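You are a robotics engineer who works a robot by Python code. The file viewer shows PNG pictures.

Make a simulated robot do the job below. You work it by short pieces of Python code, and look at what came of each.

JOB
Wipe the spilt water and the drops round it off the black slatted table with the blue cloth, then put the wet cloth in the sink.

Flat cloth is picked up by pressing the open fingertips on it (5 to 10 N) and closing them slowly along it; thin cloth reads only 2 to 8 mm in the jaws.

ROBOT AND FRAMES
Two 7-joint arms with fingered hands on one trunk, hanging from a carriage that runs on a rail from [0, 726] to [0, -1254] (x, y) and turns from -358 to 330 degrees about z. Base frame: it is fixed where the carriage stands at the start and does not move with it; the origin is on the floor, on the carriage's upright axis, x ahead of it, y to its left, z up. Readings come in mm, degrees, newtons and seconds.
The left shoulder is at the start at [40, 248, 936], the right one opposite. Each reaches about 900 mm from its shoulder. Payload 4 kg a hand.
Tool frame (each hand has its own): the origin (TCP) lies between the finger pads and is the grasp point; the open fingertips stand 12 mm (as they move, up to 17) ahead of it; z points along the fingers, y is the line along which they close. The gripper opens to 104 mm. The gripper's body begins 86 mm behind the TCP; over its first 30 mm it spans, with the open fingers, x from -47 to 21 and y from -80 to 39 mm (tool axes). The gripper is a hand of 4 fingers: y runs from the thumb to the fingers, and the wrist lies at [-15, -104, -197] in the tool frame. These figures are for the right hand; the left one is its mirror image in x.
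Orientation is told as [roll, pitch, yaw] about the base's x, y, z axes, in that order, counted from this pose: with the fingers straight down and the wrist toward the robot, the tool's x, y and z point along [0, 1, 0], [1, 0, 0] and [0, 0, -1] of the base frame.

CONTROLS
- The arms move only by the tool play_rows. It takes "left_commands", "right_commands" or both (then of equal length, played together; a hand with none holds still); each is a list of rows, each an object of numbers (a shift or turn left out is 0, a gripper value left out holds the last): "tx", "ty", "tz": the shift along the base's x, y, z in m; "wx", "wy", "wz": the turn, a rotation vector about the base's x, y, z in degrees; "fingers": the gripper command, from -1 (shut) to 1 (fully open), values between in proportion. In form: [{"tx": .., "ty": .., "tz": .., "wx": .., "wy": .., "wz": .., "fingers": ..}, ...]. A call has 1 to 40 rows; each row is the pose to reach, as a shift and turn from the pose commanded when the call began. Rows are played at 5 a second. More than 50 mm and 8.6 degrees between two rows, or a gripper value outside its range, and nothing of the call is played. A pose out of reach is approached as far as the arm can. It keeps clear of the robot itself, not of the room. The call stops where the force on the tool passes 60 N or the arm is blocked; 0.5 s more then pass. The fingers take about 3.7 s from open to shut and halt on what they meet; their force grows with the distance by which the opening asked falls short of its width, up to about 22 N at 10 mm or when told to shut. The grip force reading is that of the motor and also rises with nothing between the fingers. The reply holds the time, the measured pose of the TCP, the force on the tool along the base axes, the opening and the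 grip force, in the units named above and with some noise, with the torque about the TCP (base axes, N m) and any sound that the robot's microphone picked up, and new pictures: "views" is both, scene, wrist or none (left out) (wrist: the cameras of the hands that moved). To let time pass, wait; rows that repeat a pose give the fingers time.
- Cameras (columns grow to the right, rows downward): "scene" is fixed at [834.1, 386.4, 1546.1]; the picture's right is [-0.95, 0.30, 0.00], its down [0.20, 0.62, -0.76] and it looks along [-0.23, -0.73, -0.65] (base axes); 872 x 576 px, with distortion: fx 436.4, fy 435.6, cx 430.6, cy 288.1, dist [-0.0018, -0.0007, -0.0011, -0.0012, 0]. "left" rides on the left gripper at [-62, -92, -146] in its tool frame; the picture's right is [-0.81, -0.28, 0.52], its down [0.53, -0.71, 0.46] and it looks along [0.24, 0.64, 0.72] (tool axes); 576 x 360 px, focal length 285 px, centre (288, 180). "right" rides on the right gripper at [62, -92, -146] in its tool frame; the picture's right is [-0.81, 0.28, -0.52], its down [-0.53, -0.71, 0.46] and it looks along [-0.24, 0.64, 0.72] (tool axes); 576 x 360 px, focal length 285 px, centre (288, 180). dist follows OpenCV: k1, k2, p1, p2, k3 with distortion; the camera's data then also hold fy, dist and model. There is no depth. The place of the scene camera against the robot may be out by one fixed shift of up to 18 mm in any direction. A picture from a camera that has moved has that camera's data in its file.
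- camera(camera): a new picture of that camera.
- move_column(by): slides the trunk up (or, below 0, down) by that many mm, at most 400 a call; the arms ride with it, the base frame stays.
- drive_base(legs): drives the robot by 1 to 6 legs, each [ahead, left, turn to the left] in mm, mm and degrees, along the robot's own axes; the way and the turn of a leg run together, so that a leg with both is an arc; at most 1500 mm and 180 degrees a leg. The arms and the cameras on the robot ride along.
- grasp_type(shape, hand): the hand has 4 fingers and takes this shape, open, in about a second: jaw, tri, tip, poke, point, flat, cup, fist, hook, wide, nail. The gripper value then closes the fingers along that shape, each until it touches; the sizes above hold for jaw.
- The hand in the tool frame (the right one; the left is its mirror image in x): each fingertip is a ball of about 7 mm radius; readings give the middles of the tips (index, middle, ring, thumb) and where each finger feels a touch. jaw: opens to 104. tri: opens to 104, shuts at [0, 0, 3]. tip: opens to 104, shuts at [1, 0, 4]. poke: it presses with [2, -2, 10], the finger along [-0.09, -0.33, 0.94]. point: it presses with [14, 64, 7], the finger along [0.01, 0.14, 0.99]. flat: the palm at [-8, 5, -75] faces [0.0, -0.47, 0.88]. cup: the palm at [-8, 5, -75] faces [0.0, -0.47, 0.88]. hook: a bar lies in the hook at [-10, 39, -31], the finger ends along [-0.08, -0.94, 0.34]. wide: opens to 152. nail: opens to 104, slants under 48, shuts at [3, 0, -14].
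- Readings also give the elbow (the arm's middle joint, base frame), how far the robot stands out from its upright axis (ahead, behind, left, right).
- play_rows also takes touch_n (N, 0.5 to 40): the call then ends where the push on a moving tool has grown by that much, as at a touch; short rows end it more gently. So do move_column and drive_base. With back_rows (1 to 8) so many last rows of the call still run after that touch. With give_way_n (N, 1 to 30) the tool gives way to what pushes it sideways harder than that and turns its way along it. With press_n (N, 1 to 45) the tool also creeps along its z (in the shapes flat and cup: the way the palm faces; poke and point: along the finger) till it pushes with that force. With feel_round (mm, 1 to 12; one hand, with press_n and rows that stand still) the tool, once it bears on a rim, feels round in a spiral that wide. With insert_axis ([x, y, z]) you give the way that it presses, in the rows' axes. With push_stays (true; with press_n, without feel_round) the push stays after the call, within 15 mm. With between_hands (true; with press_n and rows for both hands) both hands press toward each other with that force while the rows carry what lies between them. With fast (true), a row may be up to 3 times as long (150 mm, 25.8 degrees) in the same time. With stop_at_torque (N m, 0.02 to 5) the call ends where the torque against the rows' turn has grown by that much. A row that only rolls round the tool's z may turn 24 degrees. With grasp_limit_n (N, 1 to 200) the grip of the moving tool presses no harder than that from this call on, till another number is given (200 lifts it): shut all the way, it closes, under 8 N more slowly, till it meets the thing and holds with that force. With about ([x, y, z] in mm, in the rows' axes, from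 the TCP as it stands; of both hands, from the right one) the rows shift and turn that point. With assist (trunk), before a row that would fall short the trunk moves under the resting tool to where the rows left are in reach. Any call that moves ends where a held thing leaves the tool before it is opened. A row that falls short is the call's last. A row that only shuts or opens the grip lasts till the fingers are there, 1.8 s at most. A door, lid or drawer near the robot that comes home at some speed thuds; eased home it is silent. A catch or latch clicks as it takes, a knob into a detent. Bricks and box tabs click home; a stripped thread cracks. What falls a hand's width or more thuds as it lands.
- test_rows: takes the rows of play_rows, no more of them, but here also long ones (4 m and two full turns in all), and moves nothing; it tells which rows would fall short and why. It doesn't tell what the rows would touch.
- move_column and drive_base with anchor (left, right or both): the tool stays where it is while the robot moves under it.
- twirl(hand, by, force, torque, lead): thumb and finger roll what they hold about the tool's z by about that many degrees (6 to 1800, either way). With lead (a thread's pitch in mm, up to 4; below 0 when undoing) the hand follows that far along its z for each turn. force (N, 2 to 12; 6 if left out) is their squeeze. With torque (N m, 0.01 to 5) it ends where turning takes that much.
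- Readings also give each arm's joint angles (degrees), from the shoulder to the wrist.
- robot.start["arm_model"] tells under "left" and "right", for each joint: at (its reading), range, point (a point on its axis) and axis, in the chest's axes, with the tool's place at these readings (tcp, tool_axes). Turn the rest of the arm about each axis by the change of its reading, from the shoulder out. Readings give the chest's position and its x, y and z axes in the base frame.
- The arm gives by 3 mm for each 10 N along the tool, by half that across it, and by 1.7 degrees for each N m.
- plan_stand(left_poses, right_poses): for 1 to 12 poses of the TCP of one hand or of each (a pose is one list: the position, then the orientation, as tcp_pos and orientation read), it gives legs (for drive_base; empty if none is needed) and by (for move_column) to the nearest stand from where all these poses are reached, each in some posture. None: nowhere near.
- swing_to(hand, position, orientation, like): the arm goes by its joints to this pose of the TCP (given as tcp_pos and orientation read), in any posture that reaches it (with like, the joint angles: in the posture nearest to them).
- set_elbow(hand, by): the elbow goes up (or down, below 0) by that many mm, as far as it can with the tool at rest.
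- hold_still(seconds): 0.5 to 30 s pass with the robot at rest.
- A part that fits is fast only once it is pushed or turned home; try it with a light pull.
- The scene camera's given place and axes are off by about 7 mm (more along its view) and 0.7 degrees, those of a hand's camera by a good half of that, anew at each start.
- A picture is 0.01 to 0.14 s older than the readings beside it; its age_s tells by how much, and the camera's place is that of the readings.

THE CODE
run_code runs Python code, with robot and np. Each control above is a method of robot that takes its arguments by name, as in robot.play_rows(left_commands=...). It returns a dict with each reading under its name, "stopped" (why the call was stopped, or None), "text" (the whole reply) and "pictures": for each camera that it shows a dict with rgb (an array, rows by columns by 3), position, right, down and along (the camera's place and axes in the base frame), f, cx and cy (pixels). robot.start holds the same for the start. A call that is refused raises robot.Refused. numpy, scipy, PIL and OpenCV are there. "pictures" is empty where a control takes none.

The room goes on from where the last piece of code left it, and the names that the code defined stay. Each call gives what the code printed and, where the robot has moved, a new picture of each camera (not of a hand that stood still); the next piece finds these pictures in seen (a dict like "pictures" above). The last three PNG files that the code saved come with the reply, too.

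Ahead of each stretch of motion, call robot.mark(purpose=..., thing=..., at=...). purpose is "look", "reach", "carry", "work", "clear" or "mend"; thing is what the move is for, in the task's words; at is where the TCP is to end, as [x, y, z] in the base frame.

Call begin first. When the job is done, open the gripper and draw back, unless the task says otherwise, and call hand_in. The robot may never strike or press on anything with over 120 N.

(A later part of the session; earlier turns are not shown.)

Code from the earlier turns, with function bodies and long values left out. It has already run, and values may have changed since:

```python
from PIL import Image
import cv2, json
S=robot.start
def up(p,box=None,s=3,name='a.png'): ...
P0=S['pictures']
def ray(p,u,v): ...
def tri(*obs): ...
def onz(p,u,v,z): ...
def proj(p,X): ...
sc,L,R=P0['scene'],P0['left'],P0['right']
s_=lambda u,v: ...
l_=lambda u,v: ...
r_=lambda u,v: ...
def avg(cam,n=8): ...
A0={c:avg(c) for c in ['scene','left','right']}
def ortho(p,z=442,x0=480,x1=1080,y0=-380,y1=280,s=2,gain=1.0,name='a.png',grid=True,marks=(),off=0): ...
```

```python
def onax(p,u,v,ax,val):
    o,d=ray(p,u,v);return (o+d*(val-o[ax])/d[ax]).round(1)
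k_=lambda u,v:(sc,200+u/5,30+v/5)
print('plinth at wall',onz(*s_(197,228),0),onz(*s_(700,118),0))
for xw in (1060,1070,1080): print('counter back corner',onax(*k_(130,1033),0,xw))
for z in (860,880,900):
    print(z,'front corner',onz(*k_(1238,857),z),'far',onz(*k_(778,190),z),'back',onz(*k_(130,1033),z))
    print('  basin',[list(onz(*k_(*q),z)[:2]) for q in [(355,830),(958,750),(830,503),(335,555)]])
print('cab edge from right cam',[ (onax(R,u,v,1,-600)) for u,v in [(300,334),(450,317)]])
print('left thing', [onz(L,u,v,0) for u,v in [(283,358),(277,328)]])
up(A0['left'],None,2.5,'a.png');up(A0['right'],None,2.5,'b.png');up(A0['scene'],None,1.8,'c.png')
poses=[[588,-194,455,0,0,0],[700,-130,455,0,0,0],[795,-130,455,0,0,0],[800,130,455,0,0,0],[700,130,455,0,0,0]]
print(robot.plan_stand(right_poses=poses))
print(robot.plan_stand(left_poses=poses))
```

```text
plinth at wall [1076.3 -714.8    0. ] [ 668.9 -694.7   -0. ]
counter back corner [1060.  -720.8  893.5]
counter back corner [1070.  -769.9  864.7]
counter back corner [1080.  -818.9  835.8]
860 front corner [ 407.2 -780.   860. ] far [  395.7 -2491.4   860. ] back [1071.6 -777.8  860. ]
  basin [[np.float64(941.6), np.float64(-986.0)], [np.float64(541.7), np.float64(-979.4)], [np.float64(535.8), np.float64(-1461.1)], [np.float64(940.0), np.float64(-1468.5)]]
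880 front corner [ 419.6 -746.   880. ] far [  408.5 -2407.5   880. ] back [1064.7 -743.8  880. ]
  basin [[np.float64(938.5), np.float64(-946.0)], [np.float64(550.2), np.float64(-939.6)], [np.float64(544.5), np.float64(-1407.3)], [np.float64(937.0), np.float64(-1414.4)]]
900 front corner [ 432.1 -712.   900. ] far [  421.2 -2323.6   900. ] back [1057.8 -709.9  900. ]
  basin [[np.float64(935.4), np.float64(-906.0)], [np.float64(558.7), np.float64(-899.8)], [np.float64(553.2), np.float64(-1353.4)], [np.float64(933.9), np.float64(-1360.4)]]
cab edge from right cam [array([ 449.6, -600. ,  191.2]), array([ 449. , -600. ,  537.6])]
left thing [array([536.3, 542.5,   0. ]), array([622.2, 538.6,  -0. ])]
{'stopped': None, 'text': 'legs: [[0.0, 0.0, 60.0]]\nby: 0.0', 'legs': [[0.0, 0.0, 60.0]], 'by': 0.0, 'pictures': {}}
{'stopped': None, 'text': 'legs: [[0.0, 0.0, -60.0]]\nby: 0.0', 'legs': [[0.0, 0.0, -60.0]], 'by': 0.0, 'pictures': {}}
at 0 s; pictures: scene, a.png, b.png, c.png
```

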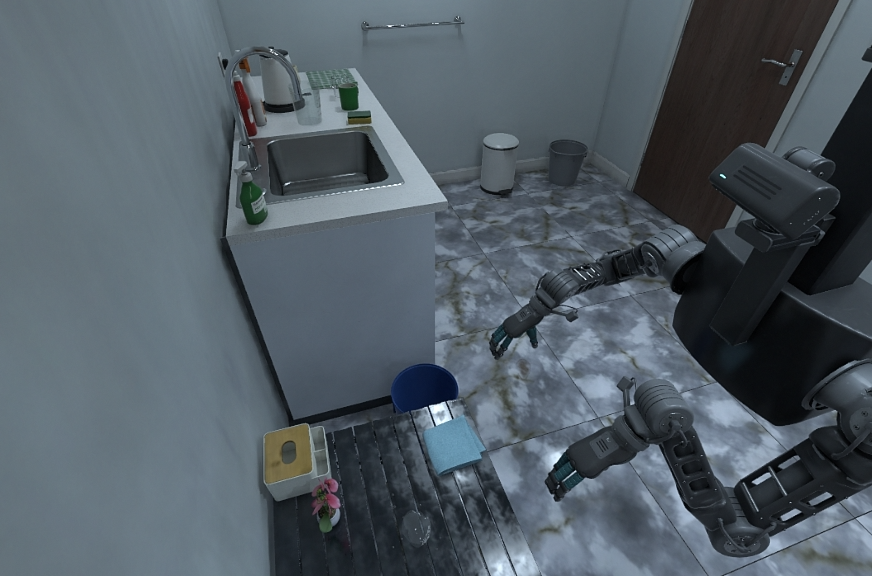

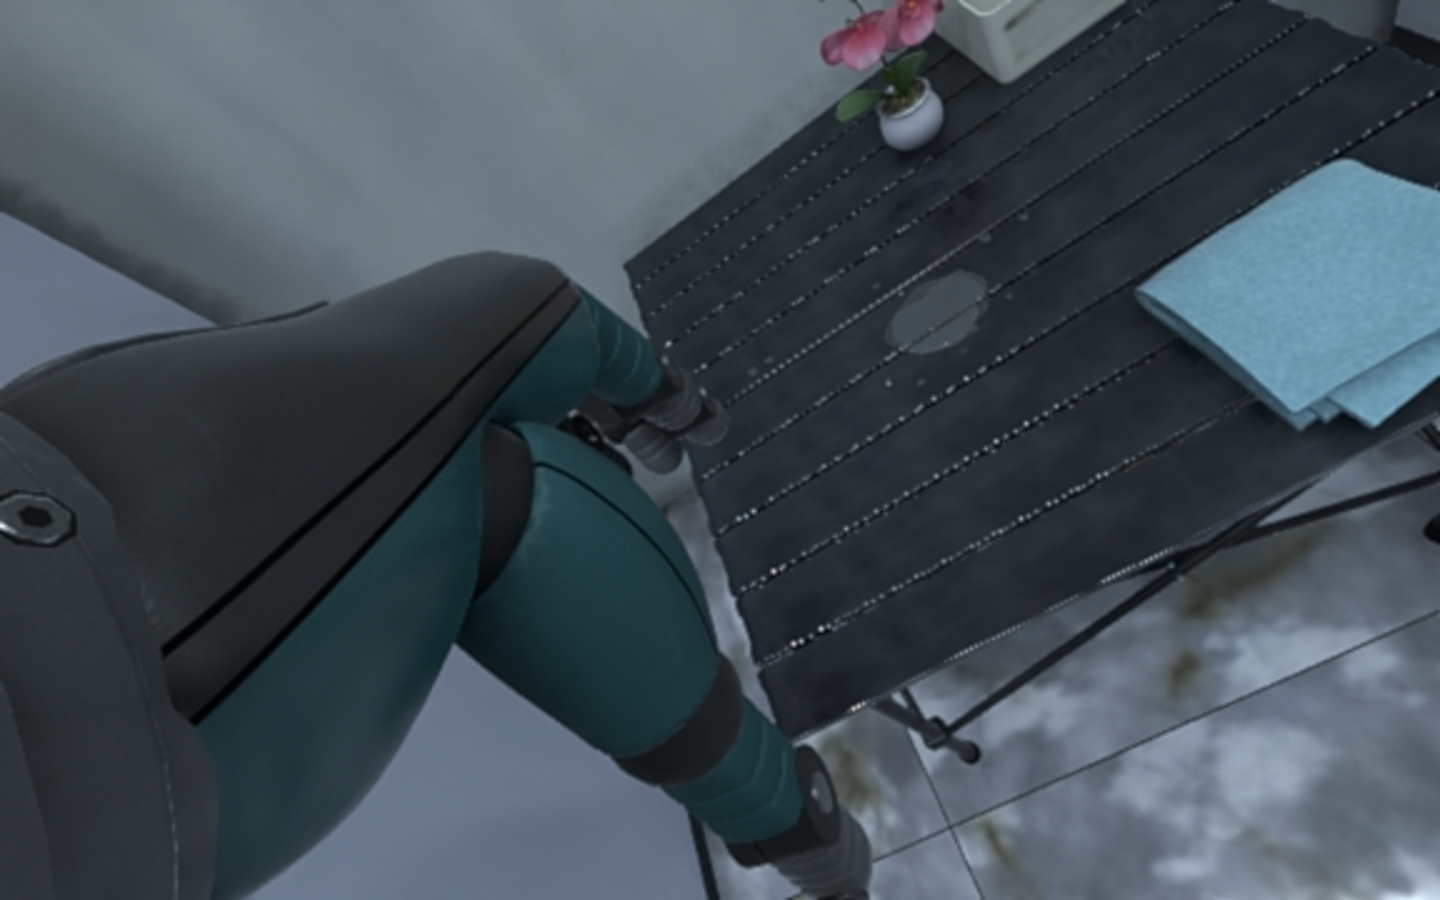

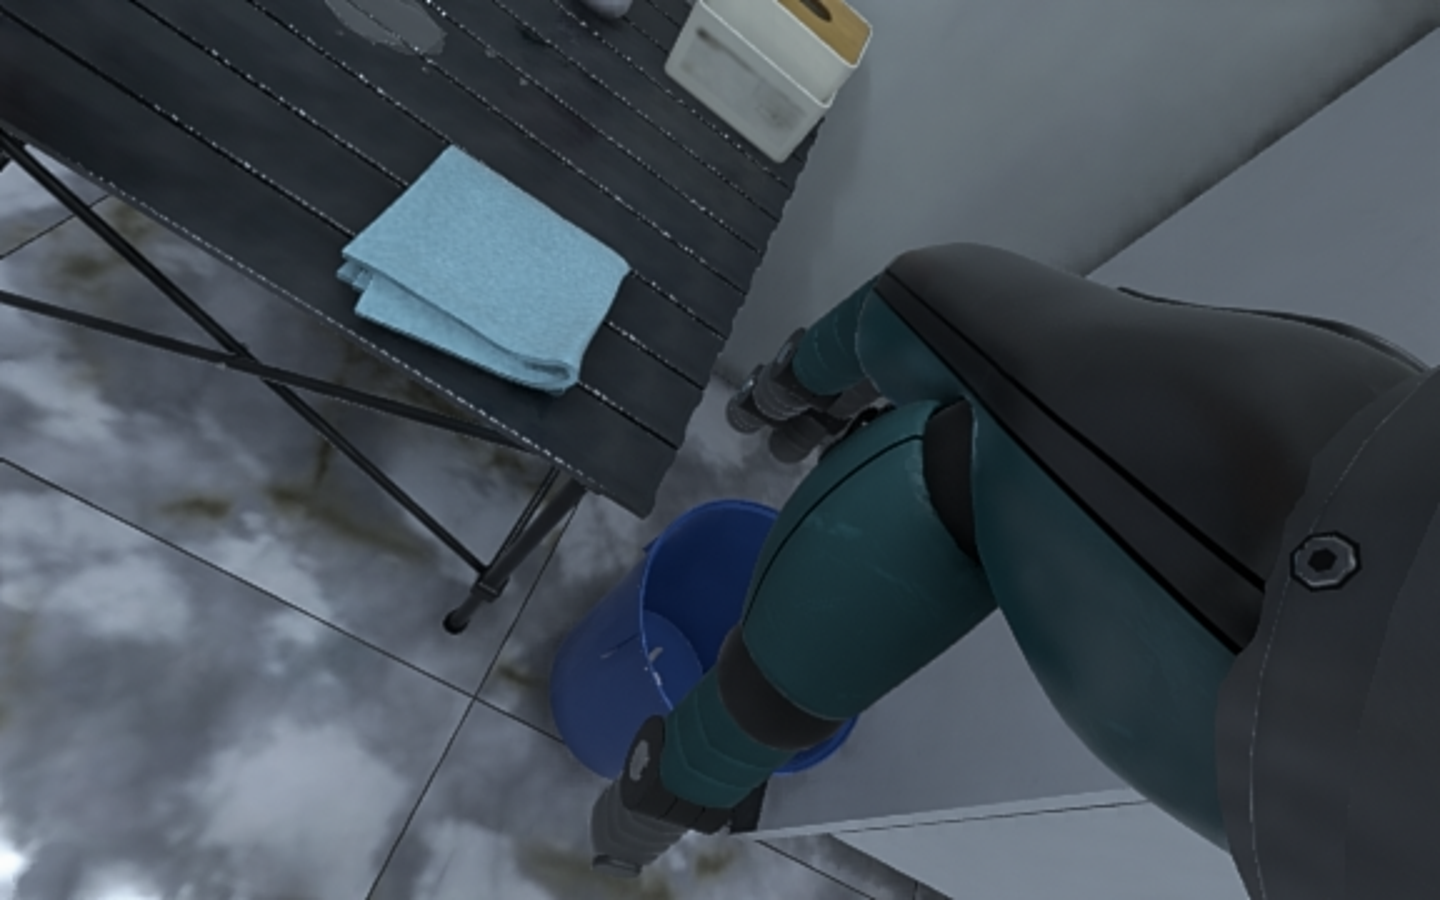

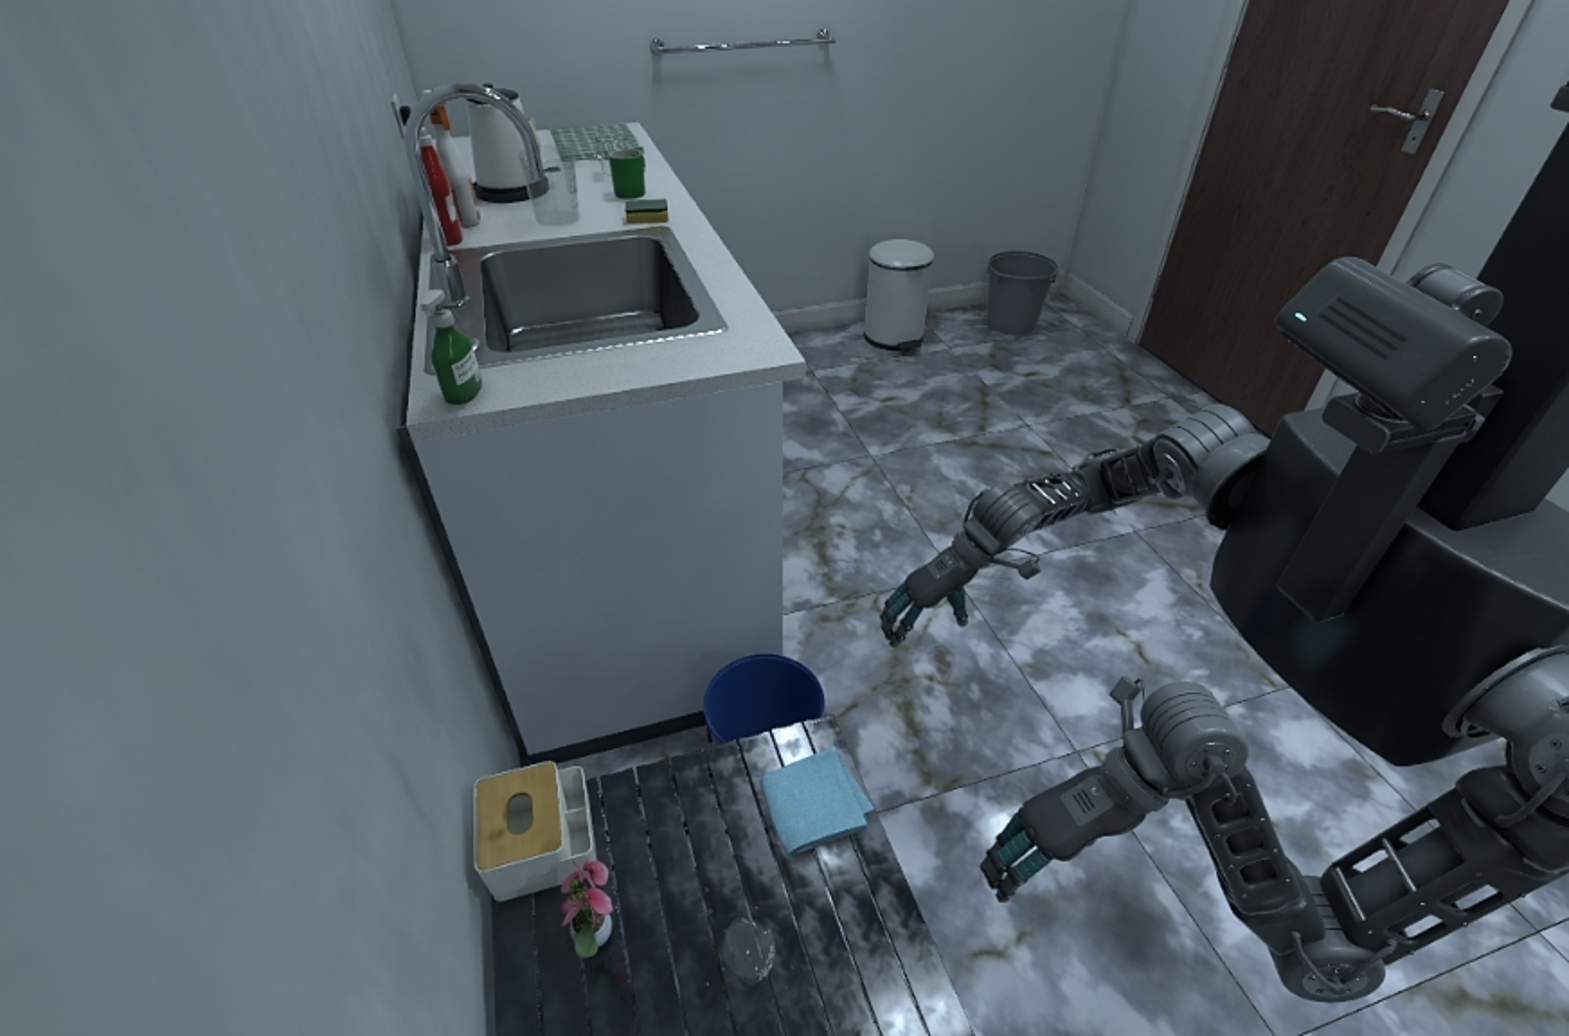

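```python
from scipy.spatial.transform import Rotation as Rot
from scipy.interpolate import CubicSpline, PchipInterpolator
def show(r):
    global last
    last=r
    print('\n'.join(l for l in r['text'].split('\n') if not l.startswith('right_')))
robot.mark(purpose='reach',thing='blue cloth',at=[585,-200,460])
r=robot.drive_base(legs=[[0,0,-40]]);show(r)
def ease(n):
    t=np.arange(1,n+1)/n;return t*t*(3-2*t)
def rows_to(cur,via,ori,n,f0=None,f1=None):
    p0=np.array(cur['left_tcp_pos'],float)
    pts=np.array([p0]+[np.array(v,float) for v in via])
    d=np.r_[0,np.cumsum(np.linalg.norm(np.diff(pts,axis=0),axis=1))];d/=d[-1]
    sp=PchipInterpolator(d,pts)
    w=(Rot.from_euler('xyz',ori,degrees=True)*Rot.from_euler('xyz',cur['left_orientation'],degrees=True).inv()).as_rotvec(degrees=True) if ori is not None else np.zeros(3)
    rows=[]
    for s in ease(n):
        q=(sp(s)-p0)/1000
        row=dict(tx=float(q[0]),ty=float(q[1]),tz=float(q[2]),wx=float(w[0]*s),wy=float(w[1]*s),wz=float(w[2]*s))
        if f1 is not None: row['fingers']=float(f0+(f1-f0)*s)
        rows.append(row)
    return rows
rows=rows_to(last,[[545,-203,580],[585,-200,497]],[0,0,0],14,1,0.5)
print(robot.test_rows(left_commands=rows)['text'])
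```

```text
time: 2.4
left_tcp_pos: [403.5, -221.6, 723.8]
left_orientation: [0.0, 0.0, -40.2]
left_force: [0.0, 0.7, -0.5]
left_moment: [0.0, 0.01, 0.0]
left_gripper_width: 103.8
left_grasp_force: 0.1
left_shape: jaw
left_fingertips: [[-5.8, 57.4, 3.5], [10.7, 59.5, 4.3], [28.0, 59.2, -0.1], [-0.7, -59.1, 2.0]]
left_joint angles: [19.8, -0.2, -26.8, 130.7, -8.7, -115.1, 22.0]
left_elbow: [286.4, 64.0, 641.7]
trunk travel left (down, up): [-58.0, 705.0]
robot x, y, heading: [2.7, 0.0, -40.1]
stands out: [527.0, 105.0, 313.0, 549.0]
chest position: [0.9, 0.5, 937.3]
chest axes: [[0.7639, -0.6454, 0.0001], [0.6454, 0.7639, 0.0002], [-0.0002, -0.0001, 1.0]]
every row is in reach
left fingertips at the last pose, as now bent (base frame): [[642.0, -207.0, 494.0], [643.0, -190.0, 493.0], [644.0, -173.0, 497.0], [525.0, -201.0, 495.0]]
at 2 s; pictures: scene, right, left
```

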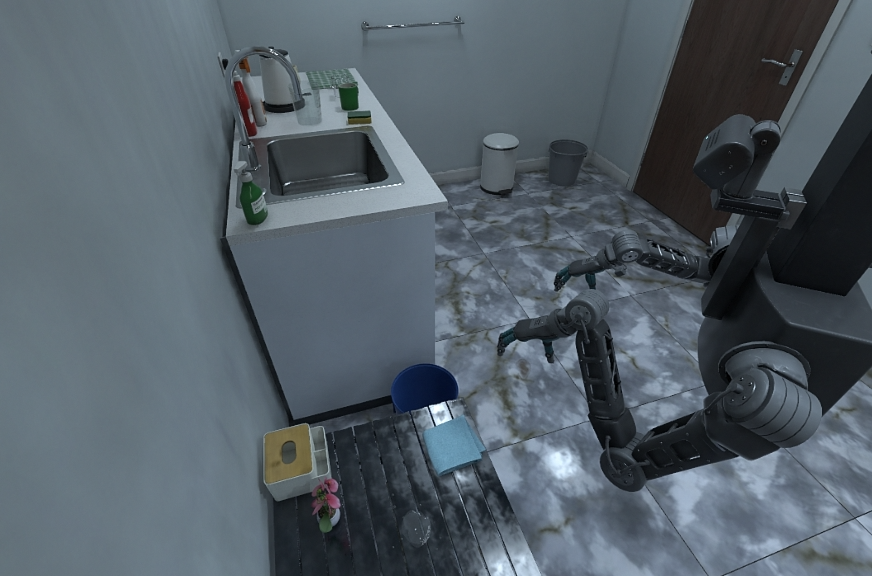

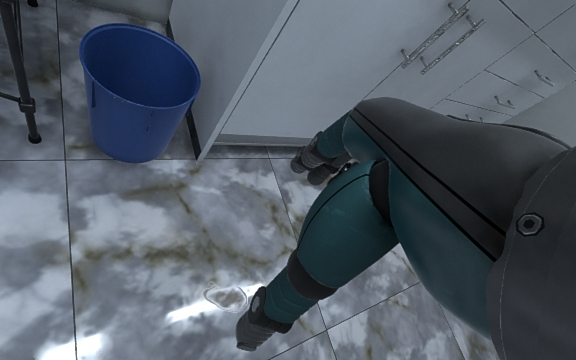

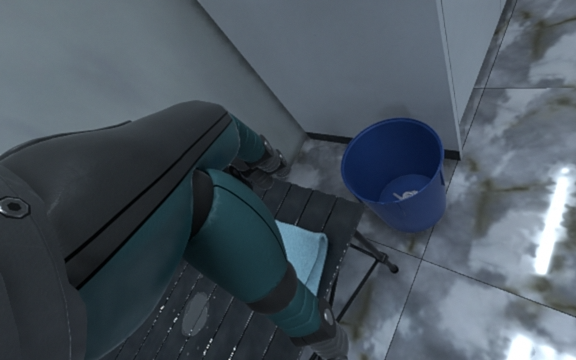

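```python
P1=dict(seen)
robot.mark(purpose='reach',thing='blue cloth',at=[585,-200,460])
r=robot.play_rows(left_commands=rows);show(r)
p=avg('scene',4);up(p,(350,340,600,560),5,'a.png')
```

```text
time: 5.6
left_tcp_pos: [584.2, -201.4, 498.3]
left_orientation: [0.1, 0.2, 0.1]
left_force: [-0.3, 0.3, 0.5]
left_moment: [0.01, 0.02, 0.0]
left_gripper_width: 79.3
left_grasp_force: 0.1
left_shape: jaw
left_fingertips: [[-6.3, 47.3, 4.2], [11.1, 46.7, 3.7], [26.9, 46.7, -0.5], [-0.3, -46.6, 2.8]]
left_joint angles: [18.9, 13.6, -25.7, 91.8, -13.0, -87.1, 63.4]
left_elbow: [331.1, 126.0, 643.2]
left joints allow a turn about the tool's z of: [190.0, -120.0]
trunk travel left (down, up): [-58.0, 705.0]
robot x, y, heading: [2.8, 0.0, -40.1]
stands out: [633.0, 105.0, 384.0, 549.0]
chest position: [0.8, 0.3, 937.8]
chest axes: [[0.7636, -0.6457, 0.0001], [0.6457, 0.7636, 0.0001], [-0.0001, 0.0, 1.0]]
at 6 s; pictures: scene, left, a.png
```

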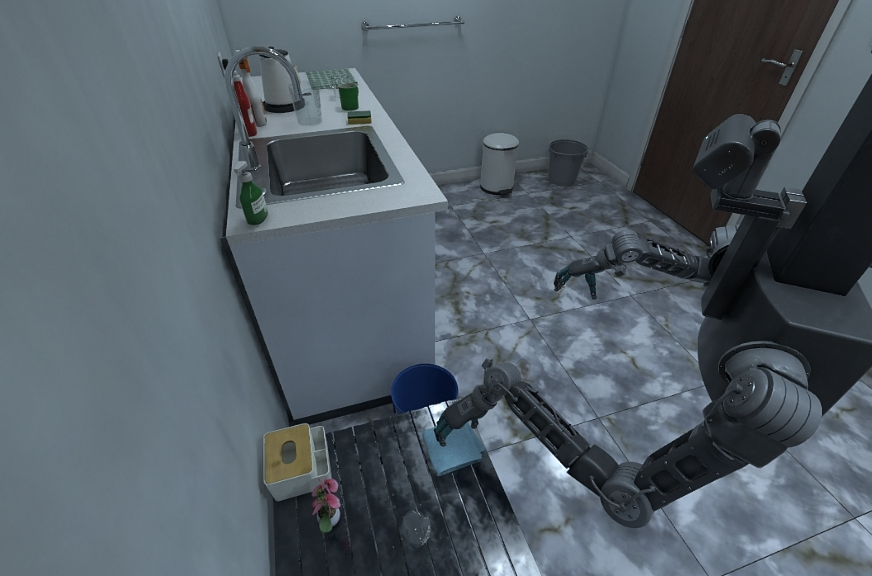

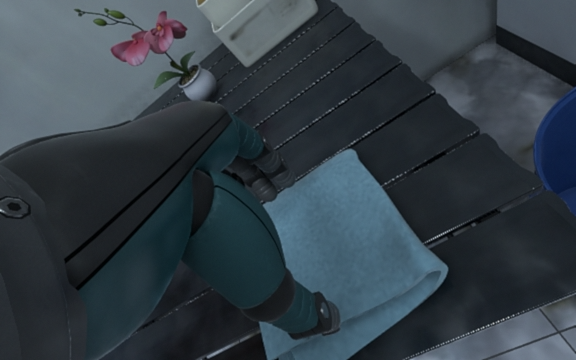

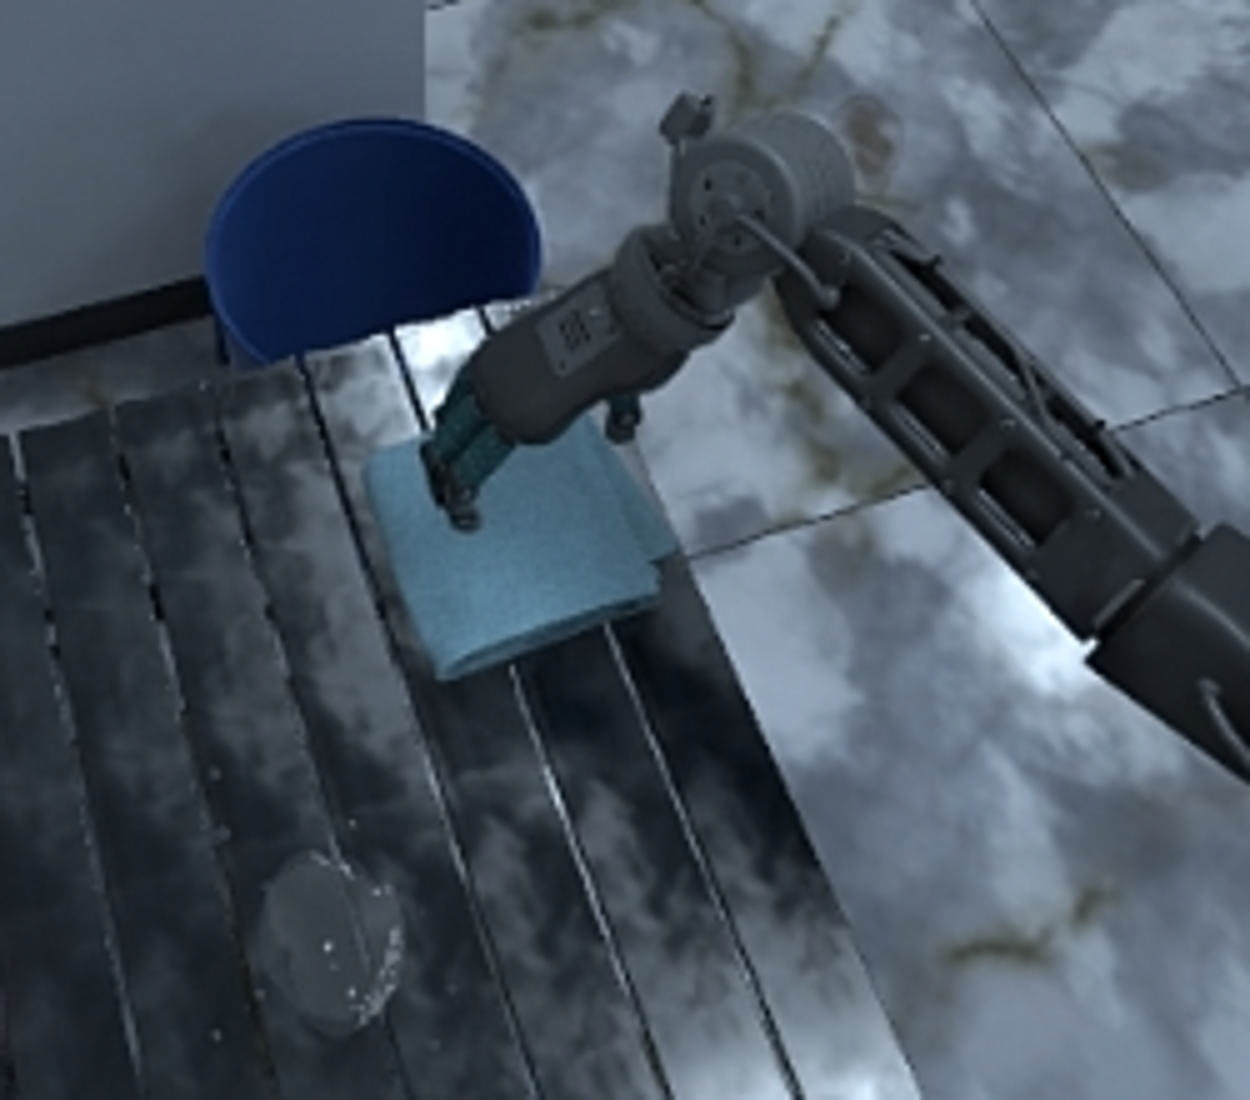

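```python
P2=dict(seen)
print(tri((P2['left'],353,150),r_(1006,428),s_(868,255)), tri((P2['left'],446,266),r_(920,595),s_(1068,177)))
robot.mark(purpose='reach',thing='blue cloth',at=[588,-200,462])
rows=[dict(tx=0.004*min(1,i/3),ty=0.001*min(1,i/3),tz=-0.004*i) for i in range(1,13)]
r=robot.play_rows(left_commands=rows,touch_n=4);show(r)
```

```text
(array([ 649.3, -258.4,  457.5]), [4.2, 4.0, 0.5]) (array([ 532.4, -263.6,  477.3]), [5.6, 3.2, 3.8])
time: 8.9
left_tcp_pos: [589.6, -200.5, 452.2]
left_orientation: [0.1, -0.1, 0.2]
left_force: [0.3, -0.5, 2.3]
left_moment: [0.01, -0.06, 0.0]
left_gripper_width: 79.7
left_grasp_force: 0.1
left_shape: jaw
left_fingertips: [[-6.4, 46.2, 3.7], [11.1, 46.7, 3.7], [26.9, 46.7, -0.5], [-0.3, -46.6, 2.8]]
left_joint angles: [17.9, 12.8, -26.1, 85.2, -14.6, -80.2, 65.8]
left_elbow: [322.2, 128.9, 640.1]
left joints allow a turn about the tool's z of: [160.0, -90.0]
trunk travel left (down, up): [-59.0, 704.0]
robot x, y, heading: [2.8, 0.0, -40.1]
stands out: [634.0, 105.0, 380.0, 549.0]
chest position: [0.9, 0.4, 937.7]
chest axes: [[0.7636, -0.6457, 0.0001], [0.6457, 0.7636, 0.0002], [-0.0002, 0.0, 1.0]]
stopped in row 12 (left hand): the force on the tool changed by as much as was asked; the commanded pose now lies on the row's line, as far along as the tool got
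at 9 s; pictures: scene, left
```

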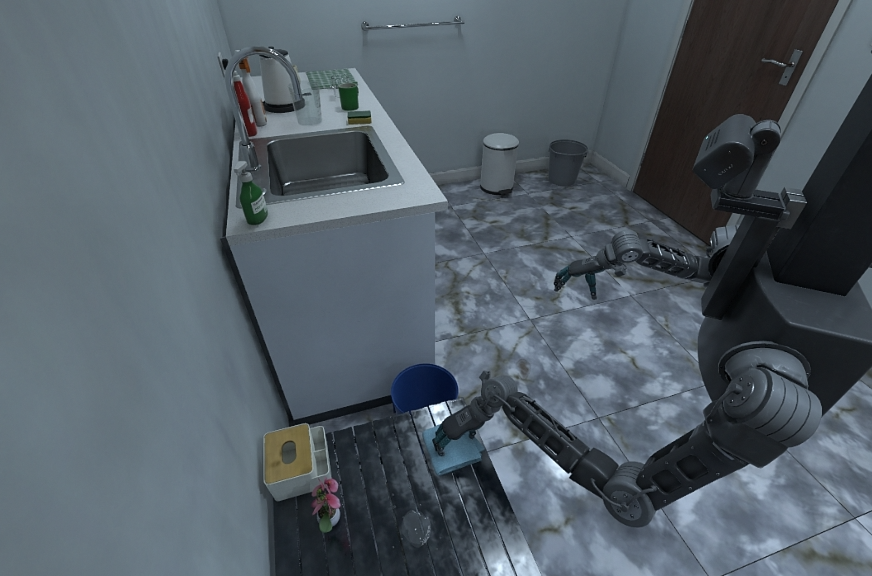

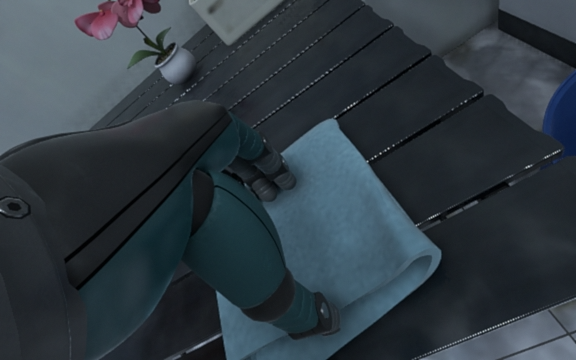

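```python
robot.mark(purpose='reach',thing='blue cloth',at=[589,-200,451])
rows=[dict(fingers=0.5)]*3+[dict(fingers=float(f)) for f in np.linspace(0.5,-1,19)[1:]]+[dict(fingers=-1)]
r=robot.play_rows(left_commands=rows,press_n=7);show(r)
p=avg('scene',4);up(p,(350,340,600,560),5,'a.png')
p=avg('left',4);up(p,None,2.5,'b.png')
```

```text
time: 14.7
left_tcp_pos: [590.9, -201.4, 448.7]
left_orientation: [0.2, -0.2, 0.1]
left_force: [1.1, -0.6, 8.5]
left_mean force: [0.89, 0.15, 6.29]
left_moment: [0.03, -0.14, -0.05]
left_gripper_width: 20.0
left_grasp_force: 22.2
left_shape: jaw
left_fingertips: [[-5.6, 17.9, 3.3], [12.4, 18.2, 2.2], [28.6, 14.5, 0.1], [-1.7, -11.4, 0.4]]
left_joint angles: [17.8, 12.7, -26.2, 84.7, -14.8, -79.5, 66.0]
left_elbow: [320.9, 130.0, 641.4]
left joints allow a turn about the tool's z of: [160.0, -90.0]
trunk travel left (down, up): [-59.0, 704.0]
robot x, y, heading: [2.8, 0.0, -40.1]
stands out: [625.0, 104.0, 380.0, 548.0]
chest position: [1.9, -1.3, 936.5]
chest axes: [[0.7636, -0.6457, 0.0007], [0.6457, 0.7636, 0.0003], [-0.0007, 0.0003, 1.0]]
at 15 s; pictures: scene, left, a.png, b.png
```

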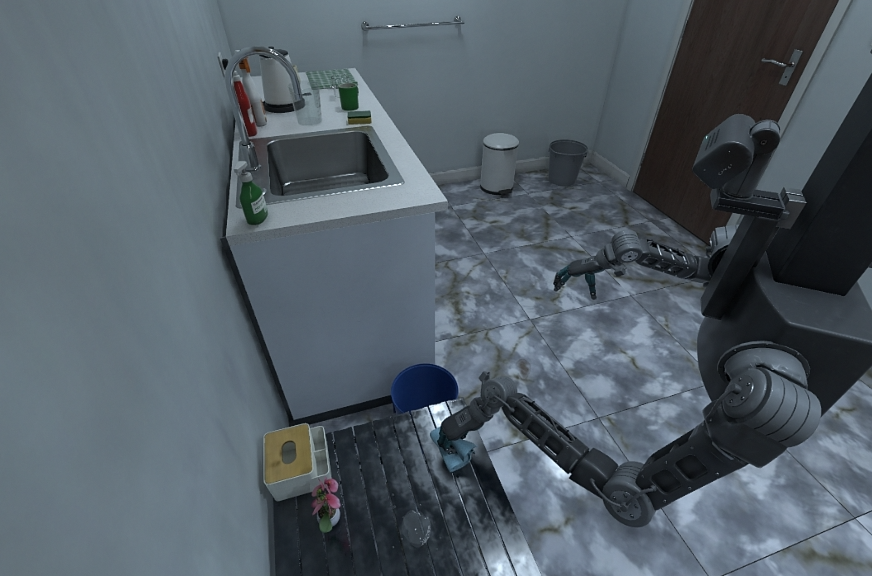

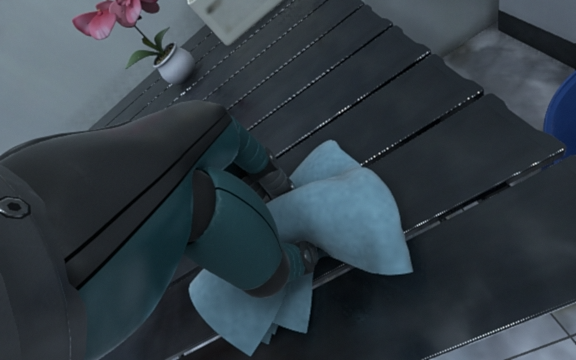

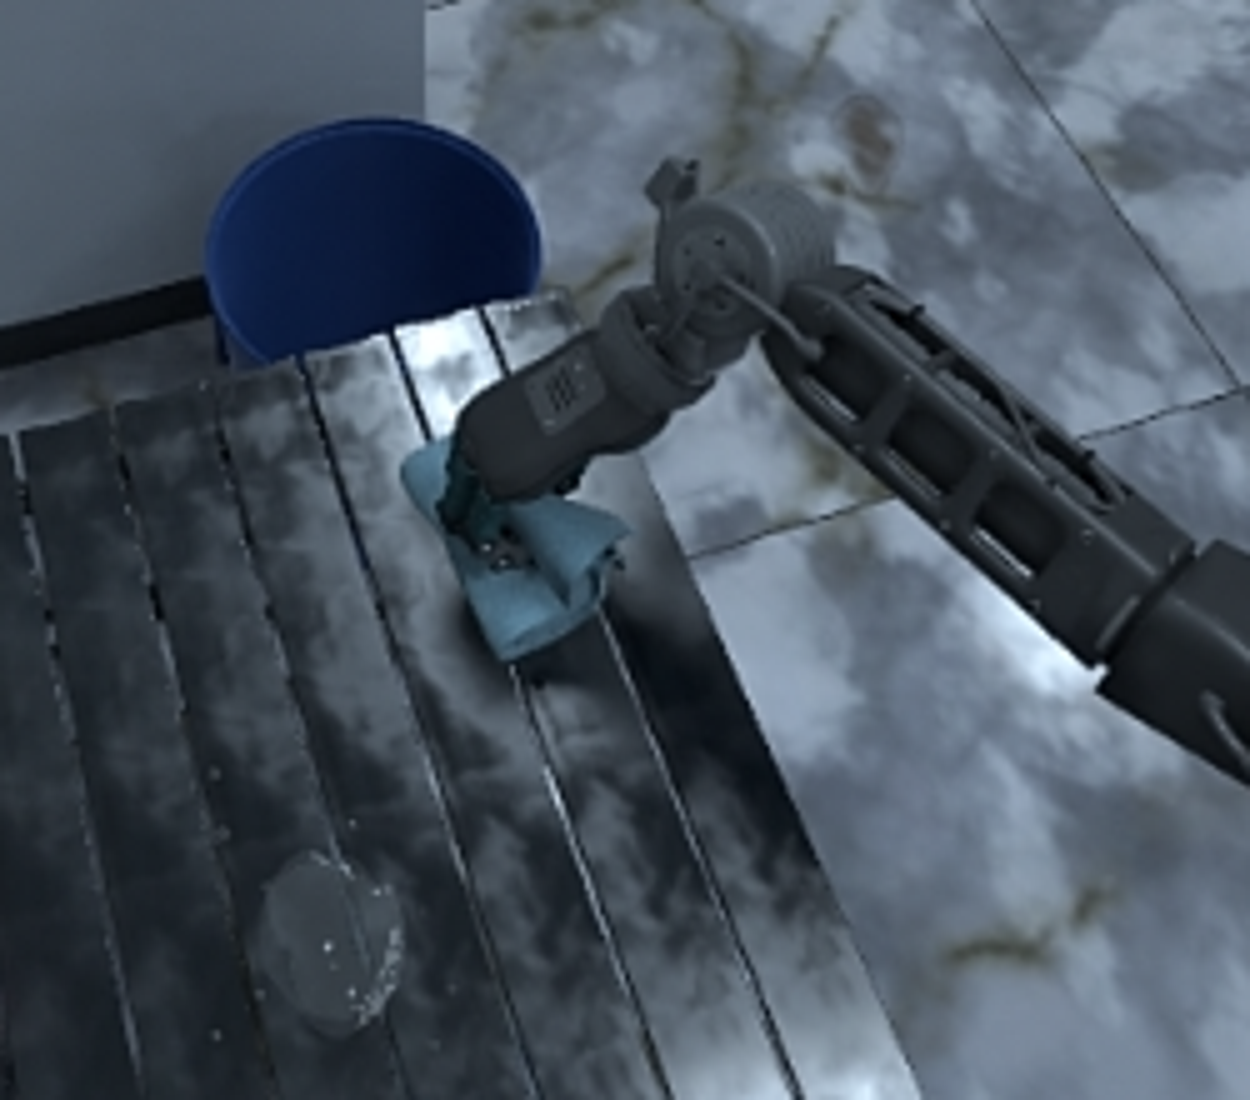

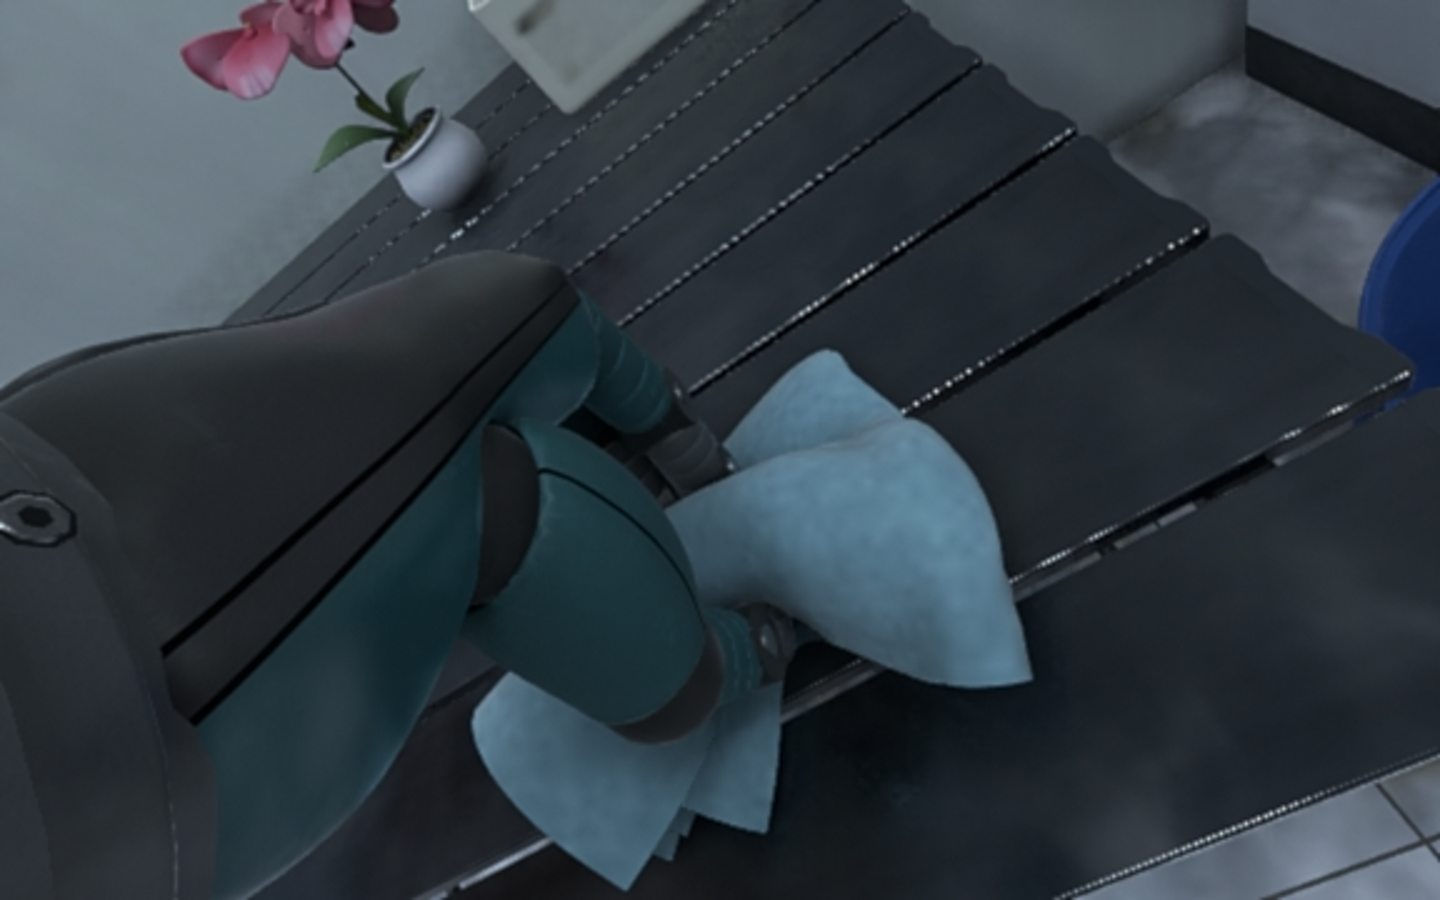

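```python
robot.mark(purpose='carry',thing='blue cloth',at=[648,-85,455])
rows=rows_to(last,[[596,-192,470],[620,-143,482],[643,-95,472],[648,-85,456]],None,11)
r=robot.play_rows(left_commands=rows);show(r)
p=avg('scene',4);up(p,(340,400,560,576),6,'a.png')
p=avg('left',4);up(p,None,2.5,'b.png')
print(robot.test_rows(left_commands=[dict(tx=0.08),dict(tx=0.155),dict(tx=0.155,ty=0.1),dict(tx=0.155,ty=0.24)])['text'])
```

```text
time: 17.4
left_tcp_pos: [644.9, -82.8, 453.2]
left_orientation: [0.2, -0.1, 0.1]
left_force: [-1.0, -0.1, 2.1]
left_moment: [0.0, -0.04, 0.03]
left_gripper_width: 17.4
left_grasp_force: 22.2
left_shape: jaw
left_fingertips: [[-6.3, 16.4, 3.9], [11.1, 16.9, 2.6], [28.0, 12.4, 0.1], [-1.8, -11.4, 1.4]]
left_joint angles: [8.6, 25.4, -15.8, 93.7, -4.6, -74.6, 59.2]
left_elbow: [331.8, 216.9, 646.9]
left joints allow a turn about the tool's z of: [180.0, -130.0]
trunk travel left (down, up): [-59.0, 704.0]
robot x, y, heading: [2.8, 0.0, -40.1]
stands out: [591.0, 105.0, 454.0, 549.0]
chest position: [0.2, -0.4, 935.7]
chest axes: [[0.7636, -0.6457, 0.0001], [0.6457, 0.7636, 0.0001], [-0.0001, 0.0, 1.0]]
every row is in reach
left fingertips at the last pose, as now bent (base frame): [[817.0, 151.0, 448.0], [816.0, 168.0, 449.0], [813.0, 185.0, 452.0], [789.0, 155.0, 450.0]]
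at 17 s; pictures: scene, left, a.png, b.png
```

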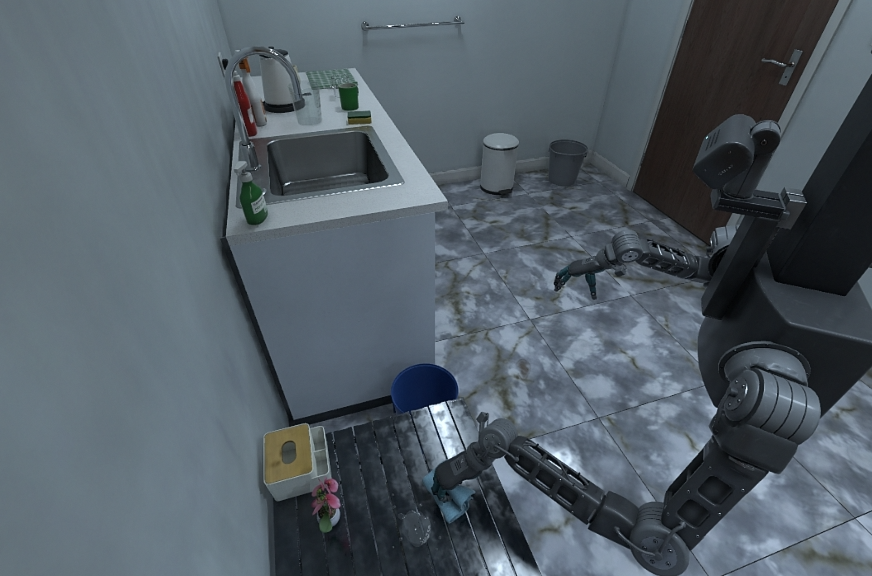

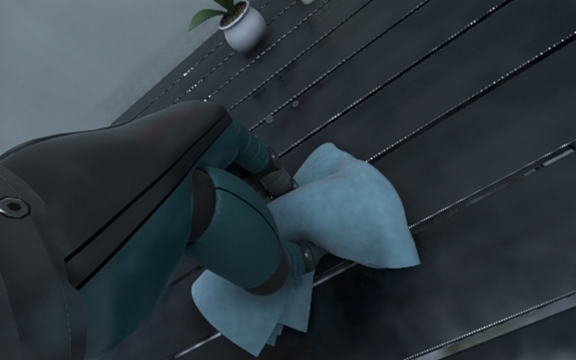

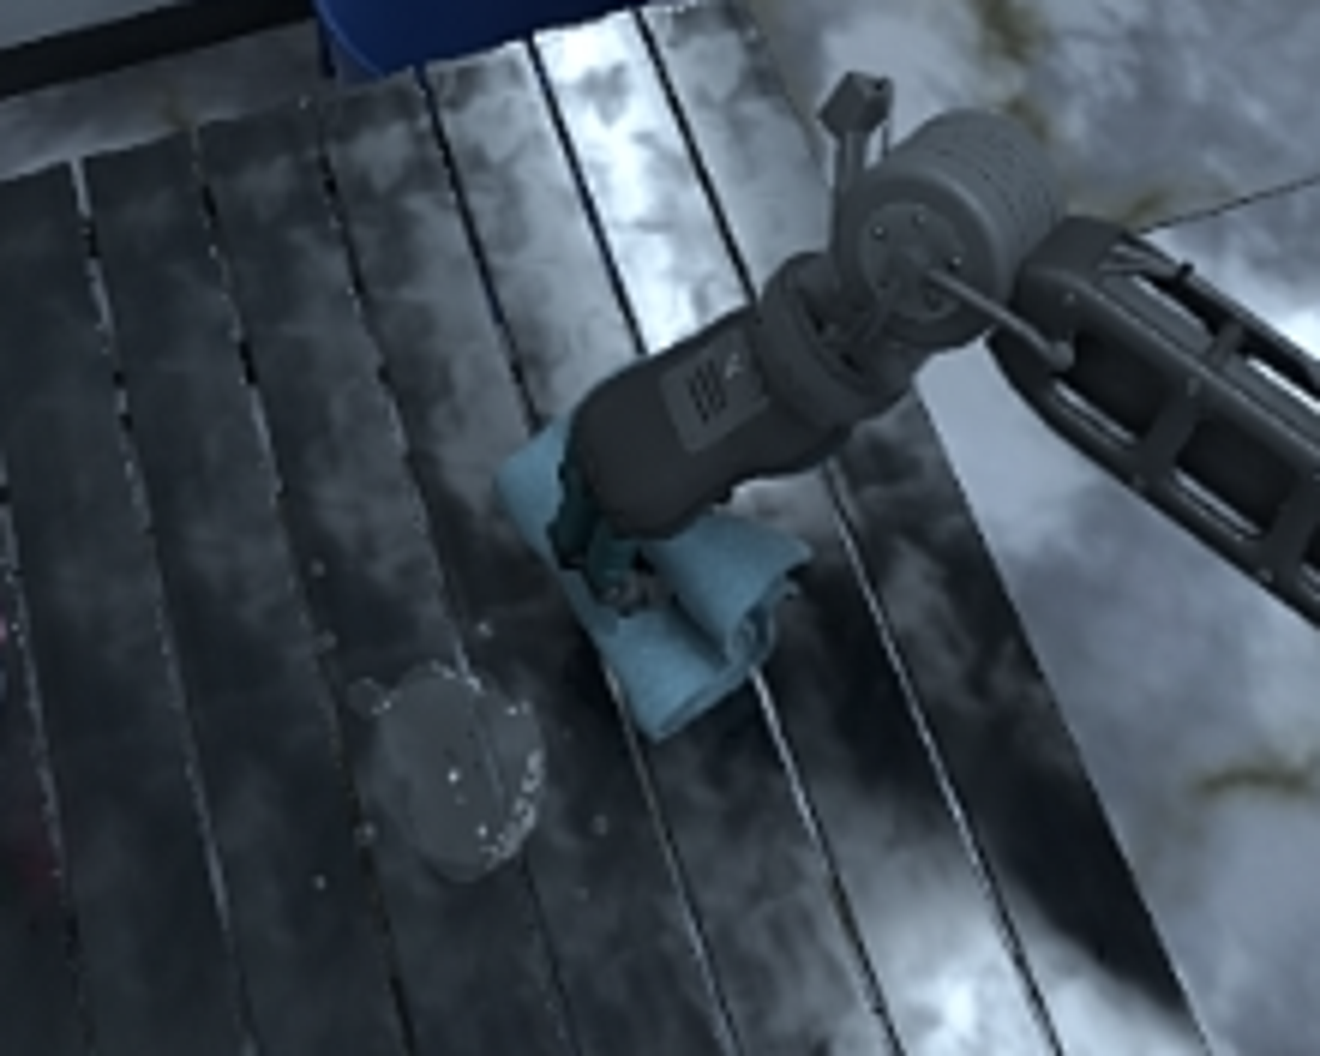

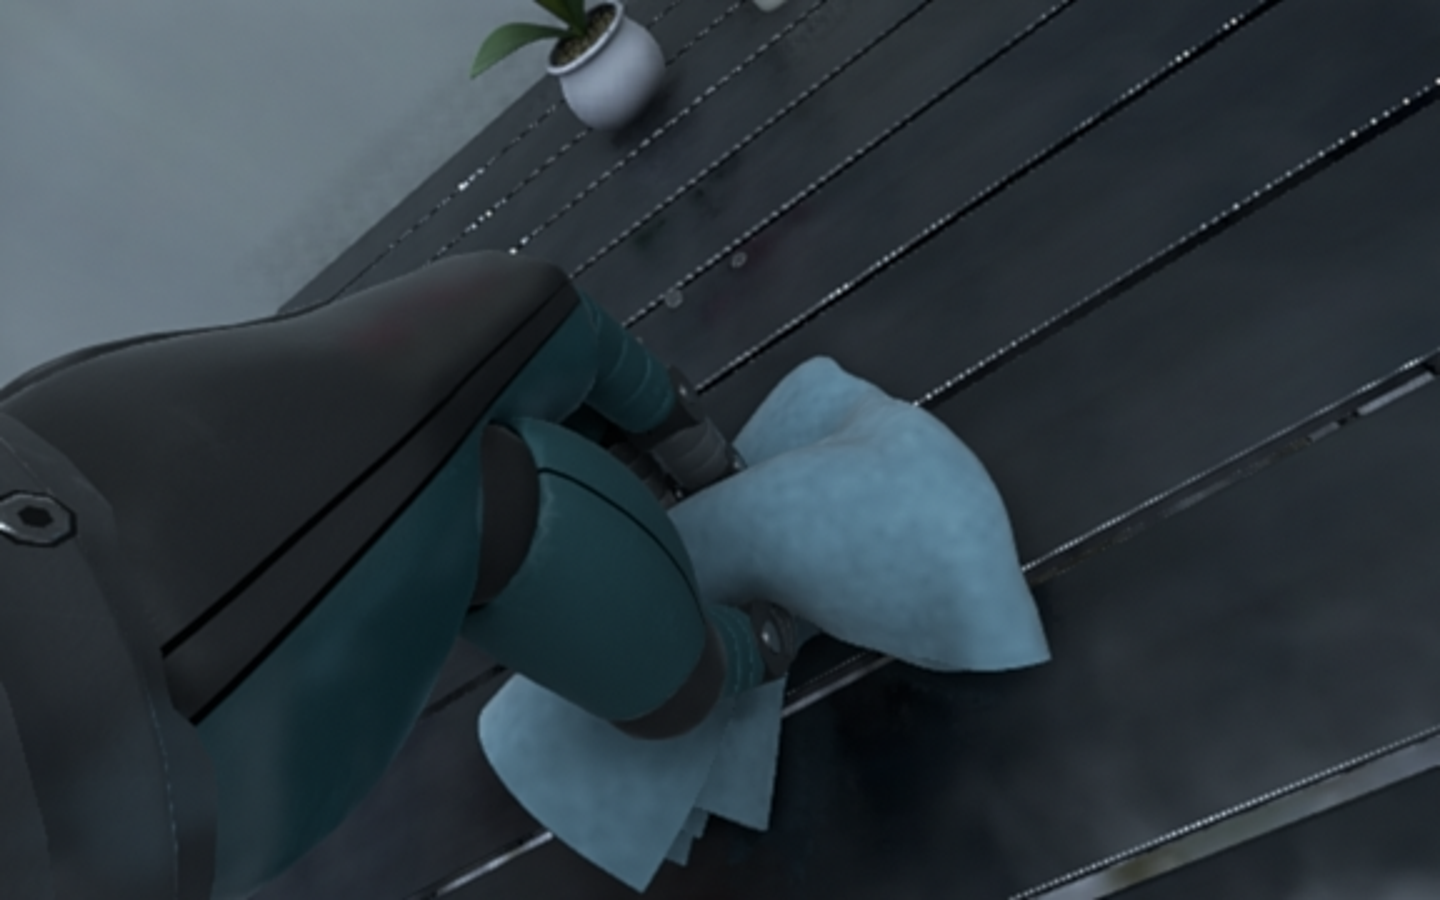

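```python
def wipe_rows(cur,via,step=10):
    p0=np.array(cur['left_tcp_pos'][:2],float)
    pts=np.array([p0]+[np.array(v,float) for v in via])
    d=np.r_[0,np.cumsum(np.linalg.norm(np.diff(pts,axis=0),axis=1))]
    sp=PchipInterpolator(d,pts)
    n=min(40,int(np.ceil(d[-1]/step))+2)
    v=np.ones(n);v[:2]=[.3,.7];v[-2:]=[.7,.3]
    s=np.cumsum(v)/v.sum()*d[-1]
    return [dict(tx=float(q[0]),ty=float(q[1])) for q in (sp(s)-p0)/1000]
robot.mark(purpose='work',thing='spilt water and drops',at=[797,-88,451])
r=robot.play_rows(left_commands=wipe_rows(last,[[720,-83],[797,-88]]),press_n=5);show(r)
p=avg('scene',6);up(p,(300,400,520,576),6,'a.png')
p=avg('left',4);up(p,None,2.5,'b.png')
```

```text
time: 21.4
left_tcp_pos: [796.6, -88.8, 451.0]
left_orientation: [0.1, -0.1, 0.0]
left_force: [-2.7, 0.0, 4.2]
left_moment: [0.02, -0.04, -0.01]
left_gripper_width: 14.8
left_grasp_force: 22.5
left_shape: jaw
left_fingertips: [[-5.4, 17.3, 4.4], [12.2, 14.4, 2.6], [26.4, 11.4, 1.1], [-1.3, -12.0, 2.1]]
left_joint angles: [32.8, 23.4, -15.3, 56.1, 1.2, -58.5, 47.5]
left_elbow: [412.1, 135.4, 695.7]
left joints allow a turn about the tool's z of: [70.0, -40.0]
trunk travel left (down, up): [-59.0, 704.0]
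robot x, y, heading: [2.8, 0.0, -40.1]
stands out: [710.0, 105.0, 506.0, 549.0]
chest position: [0.3, -0.5, 935.6]
chest axes: [[0.7636, -0.6457, 0.0002], [0.6457, 0.7636, 0.0001], [-0.0002, 0.0, 1.0]]
at 21 s; pictures: scene, left, a.png, b.png
```

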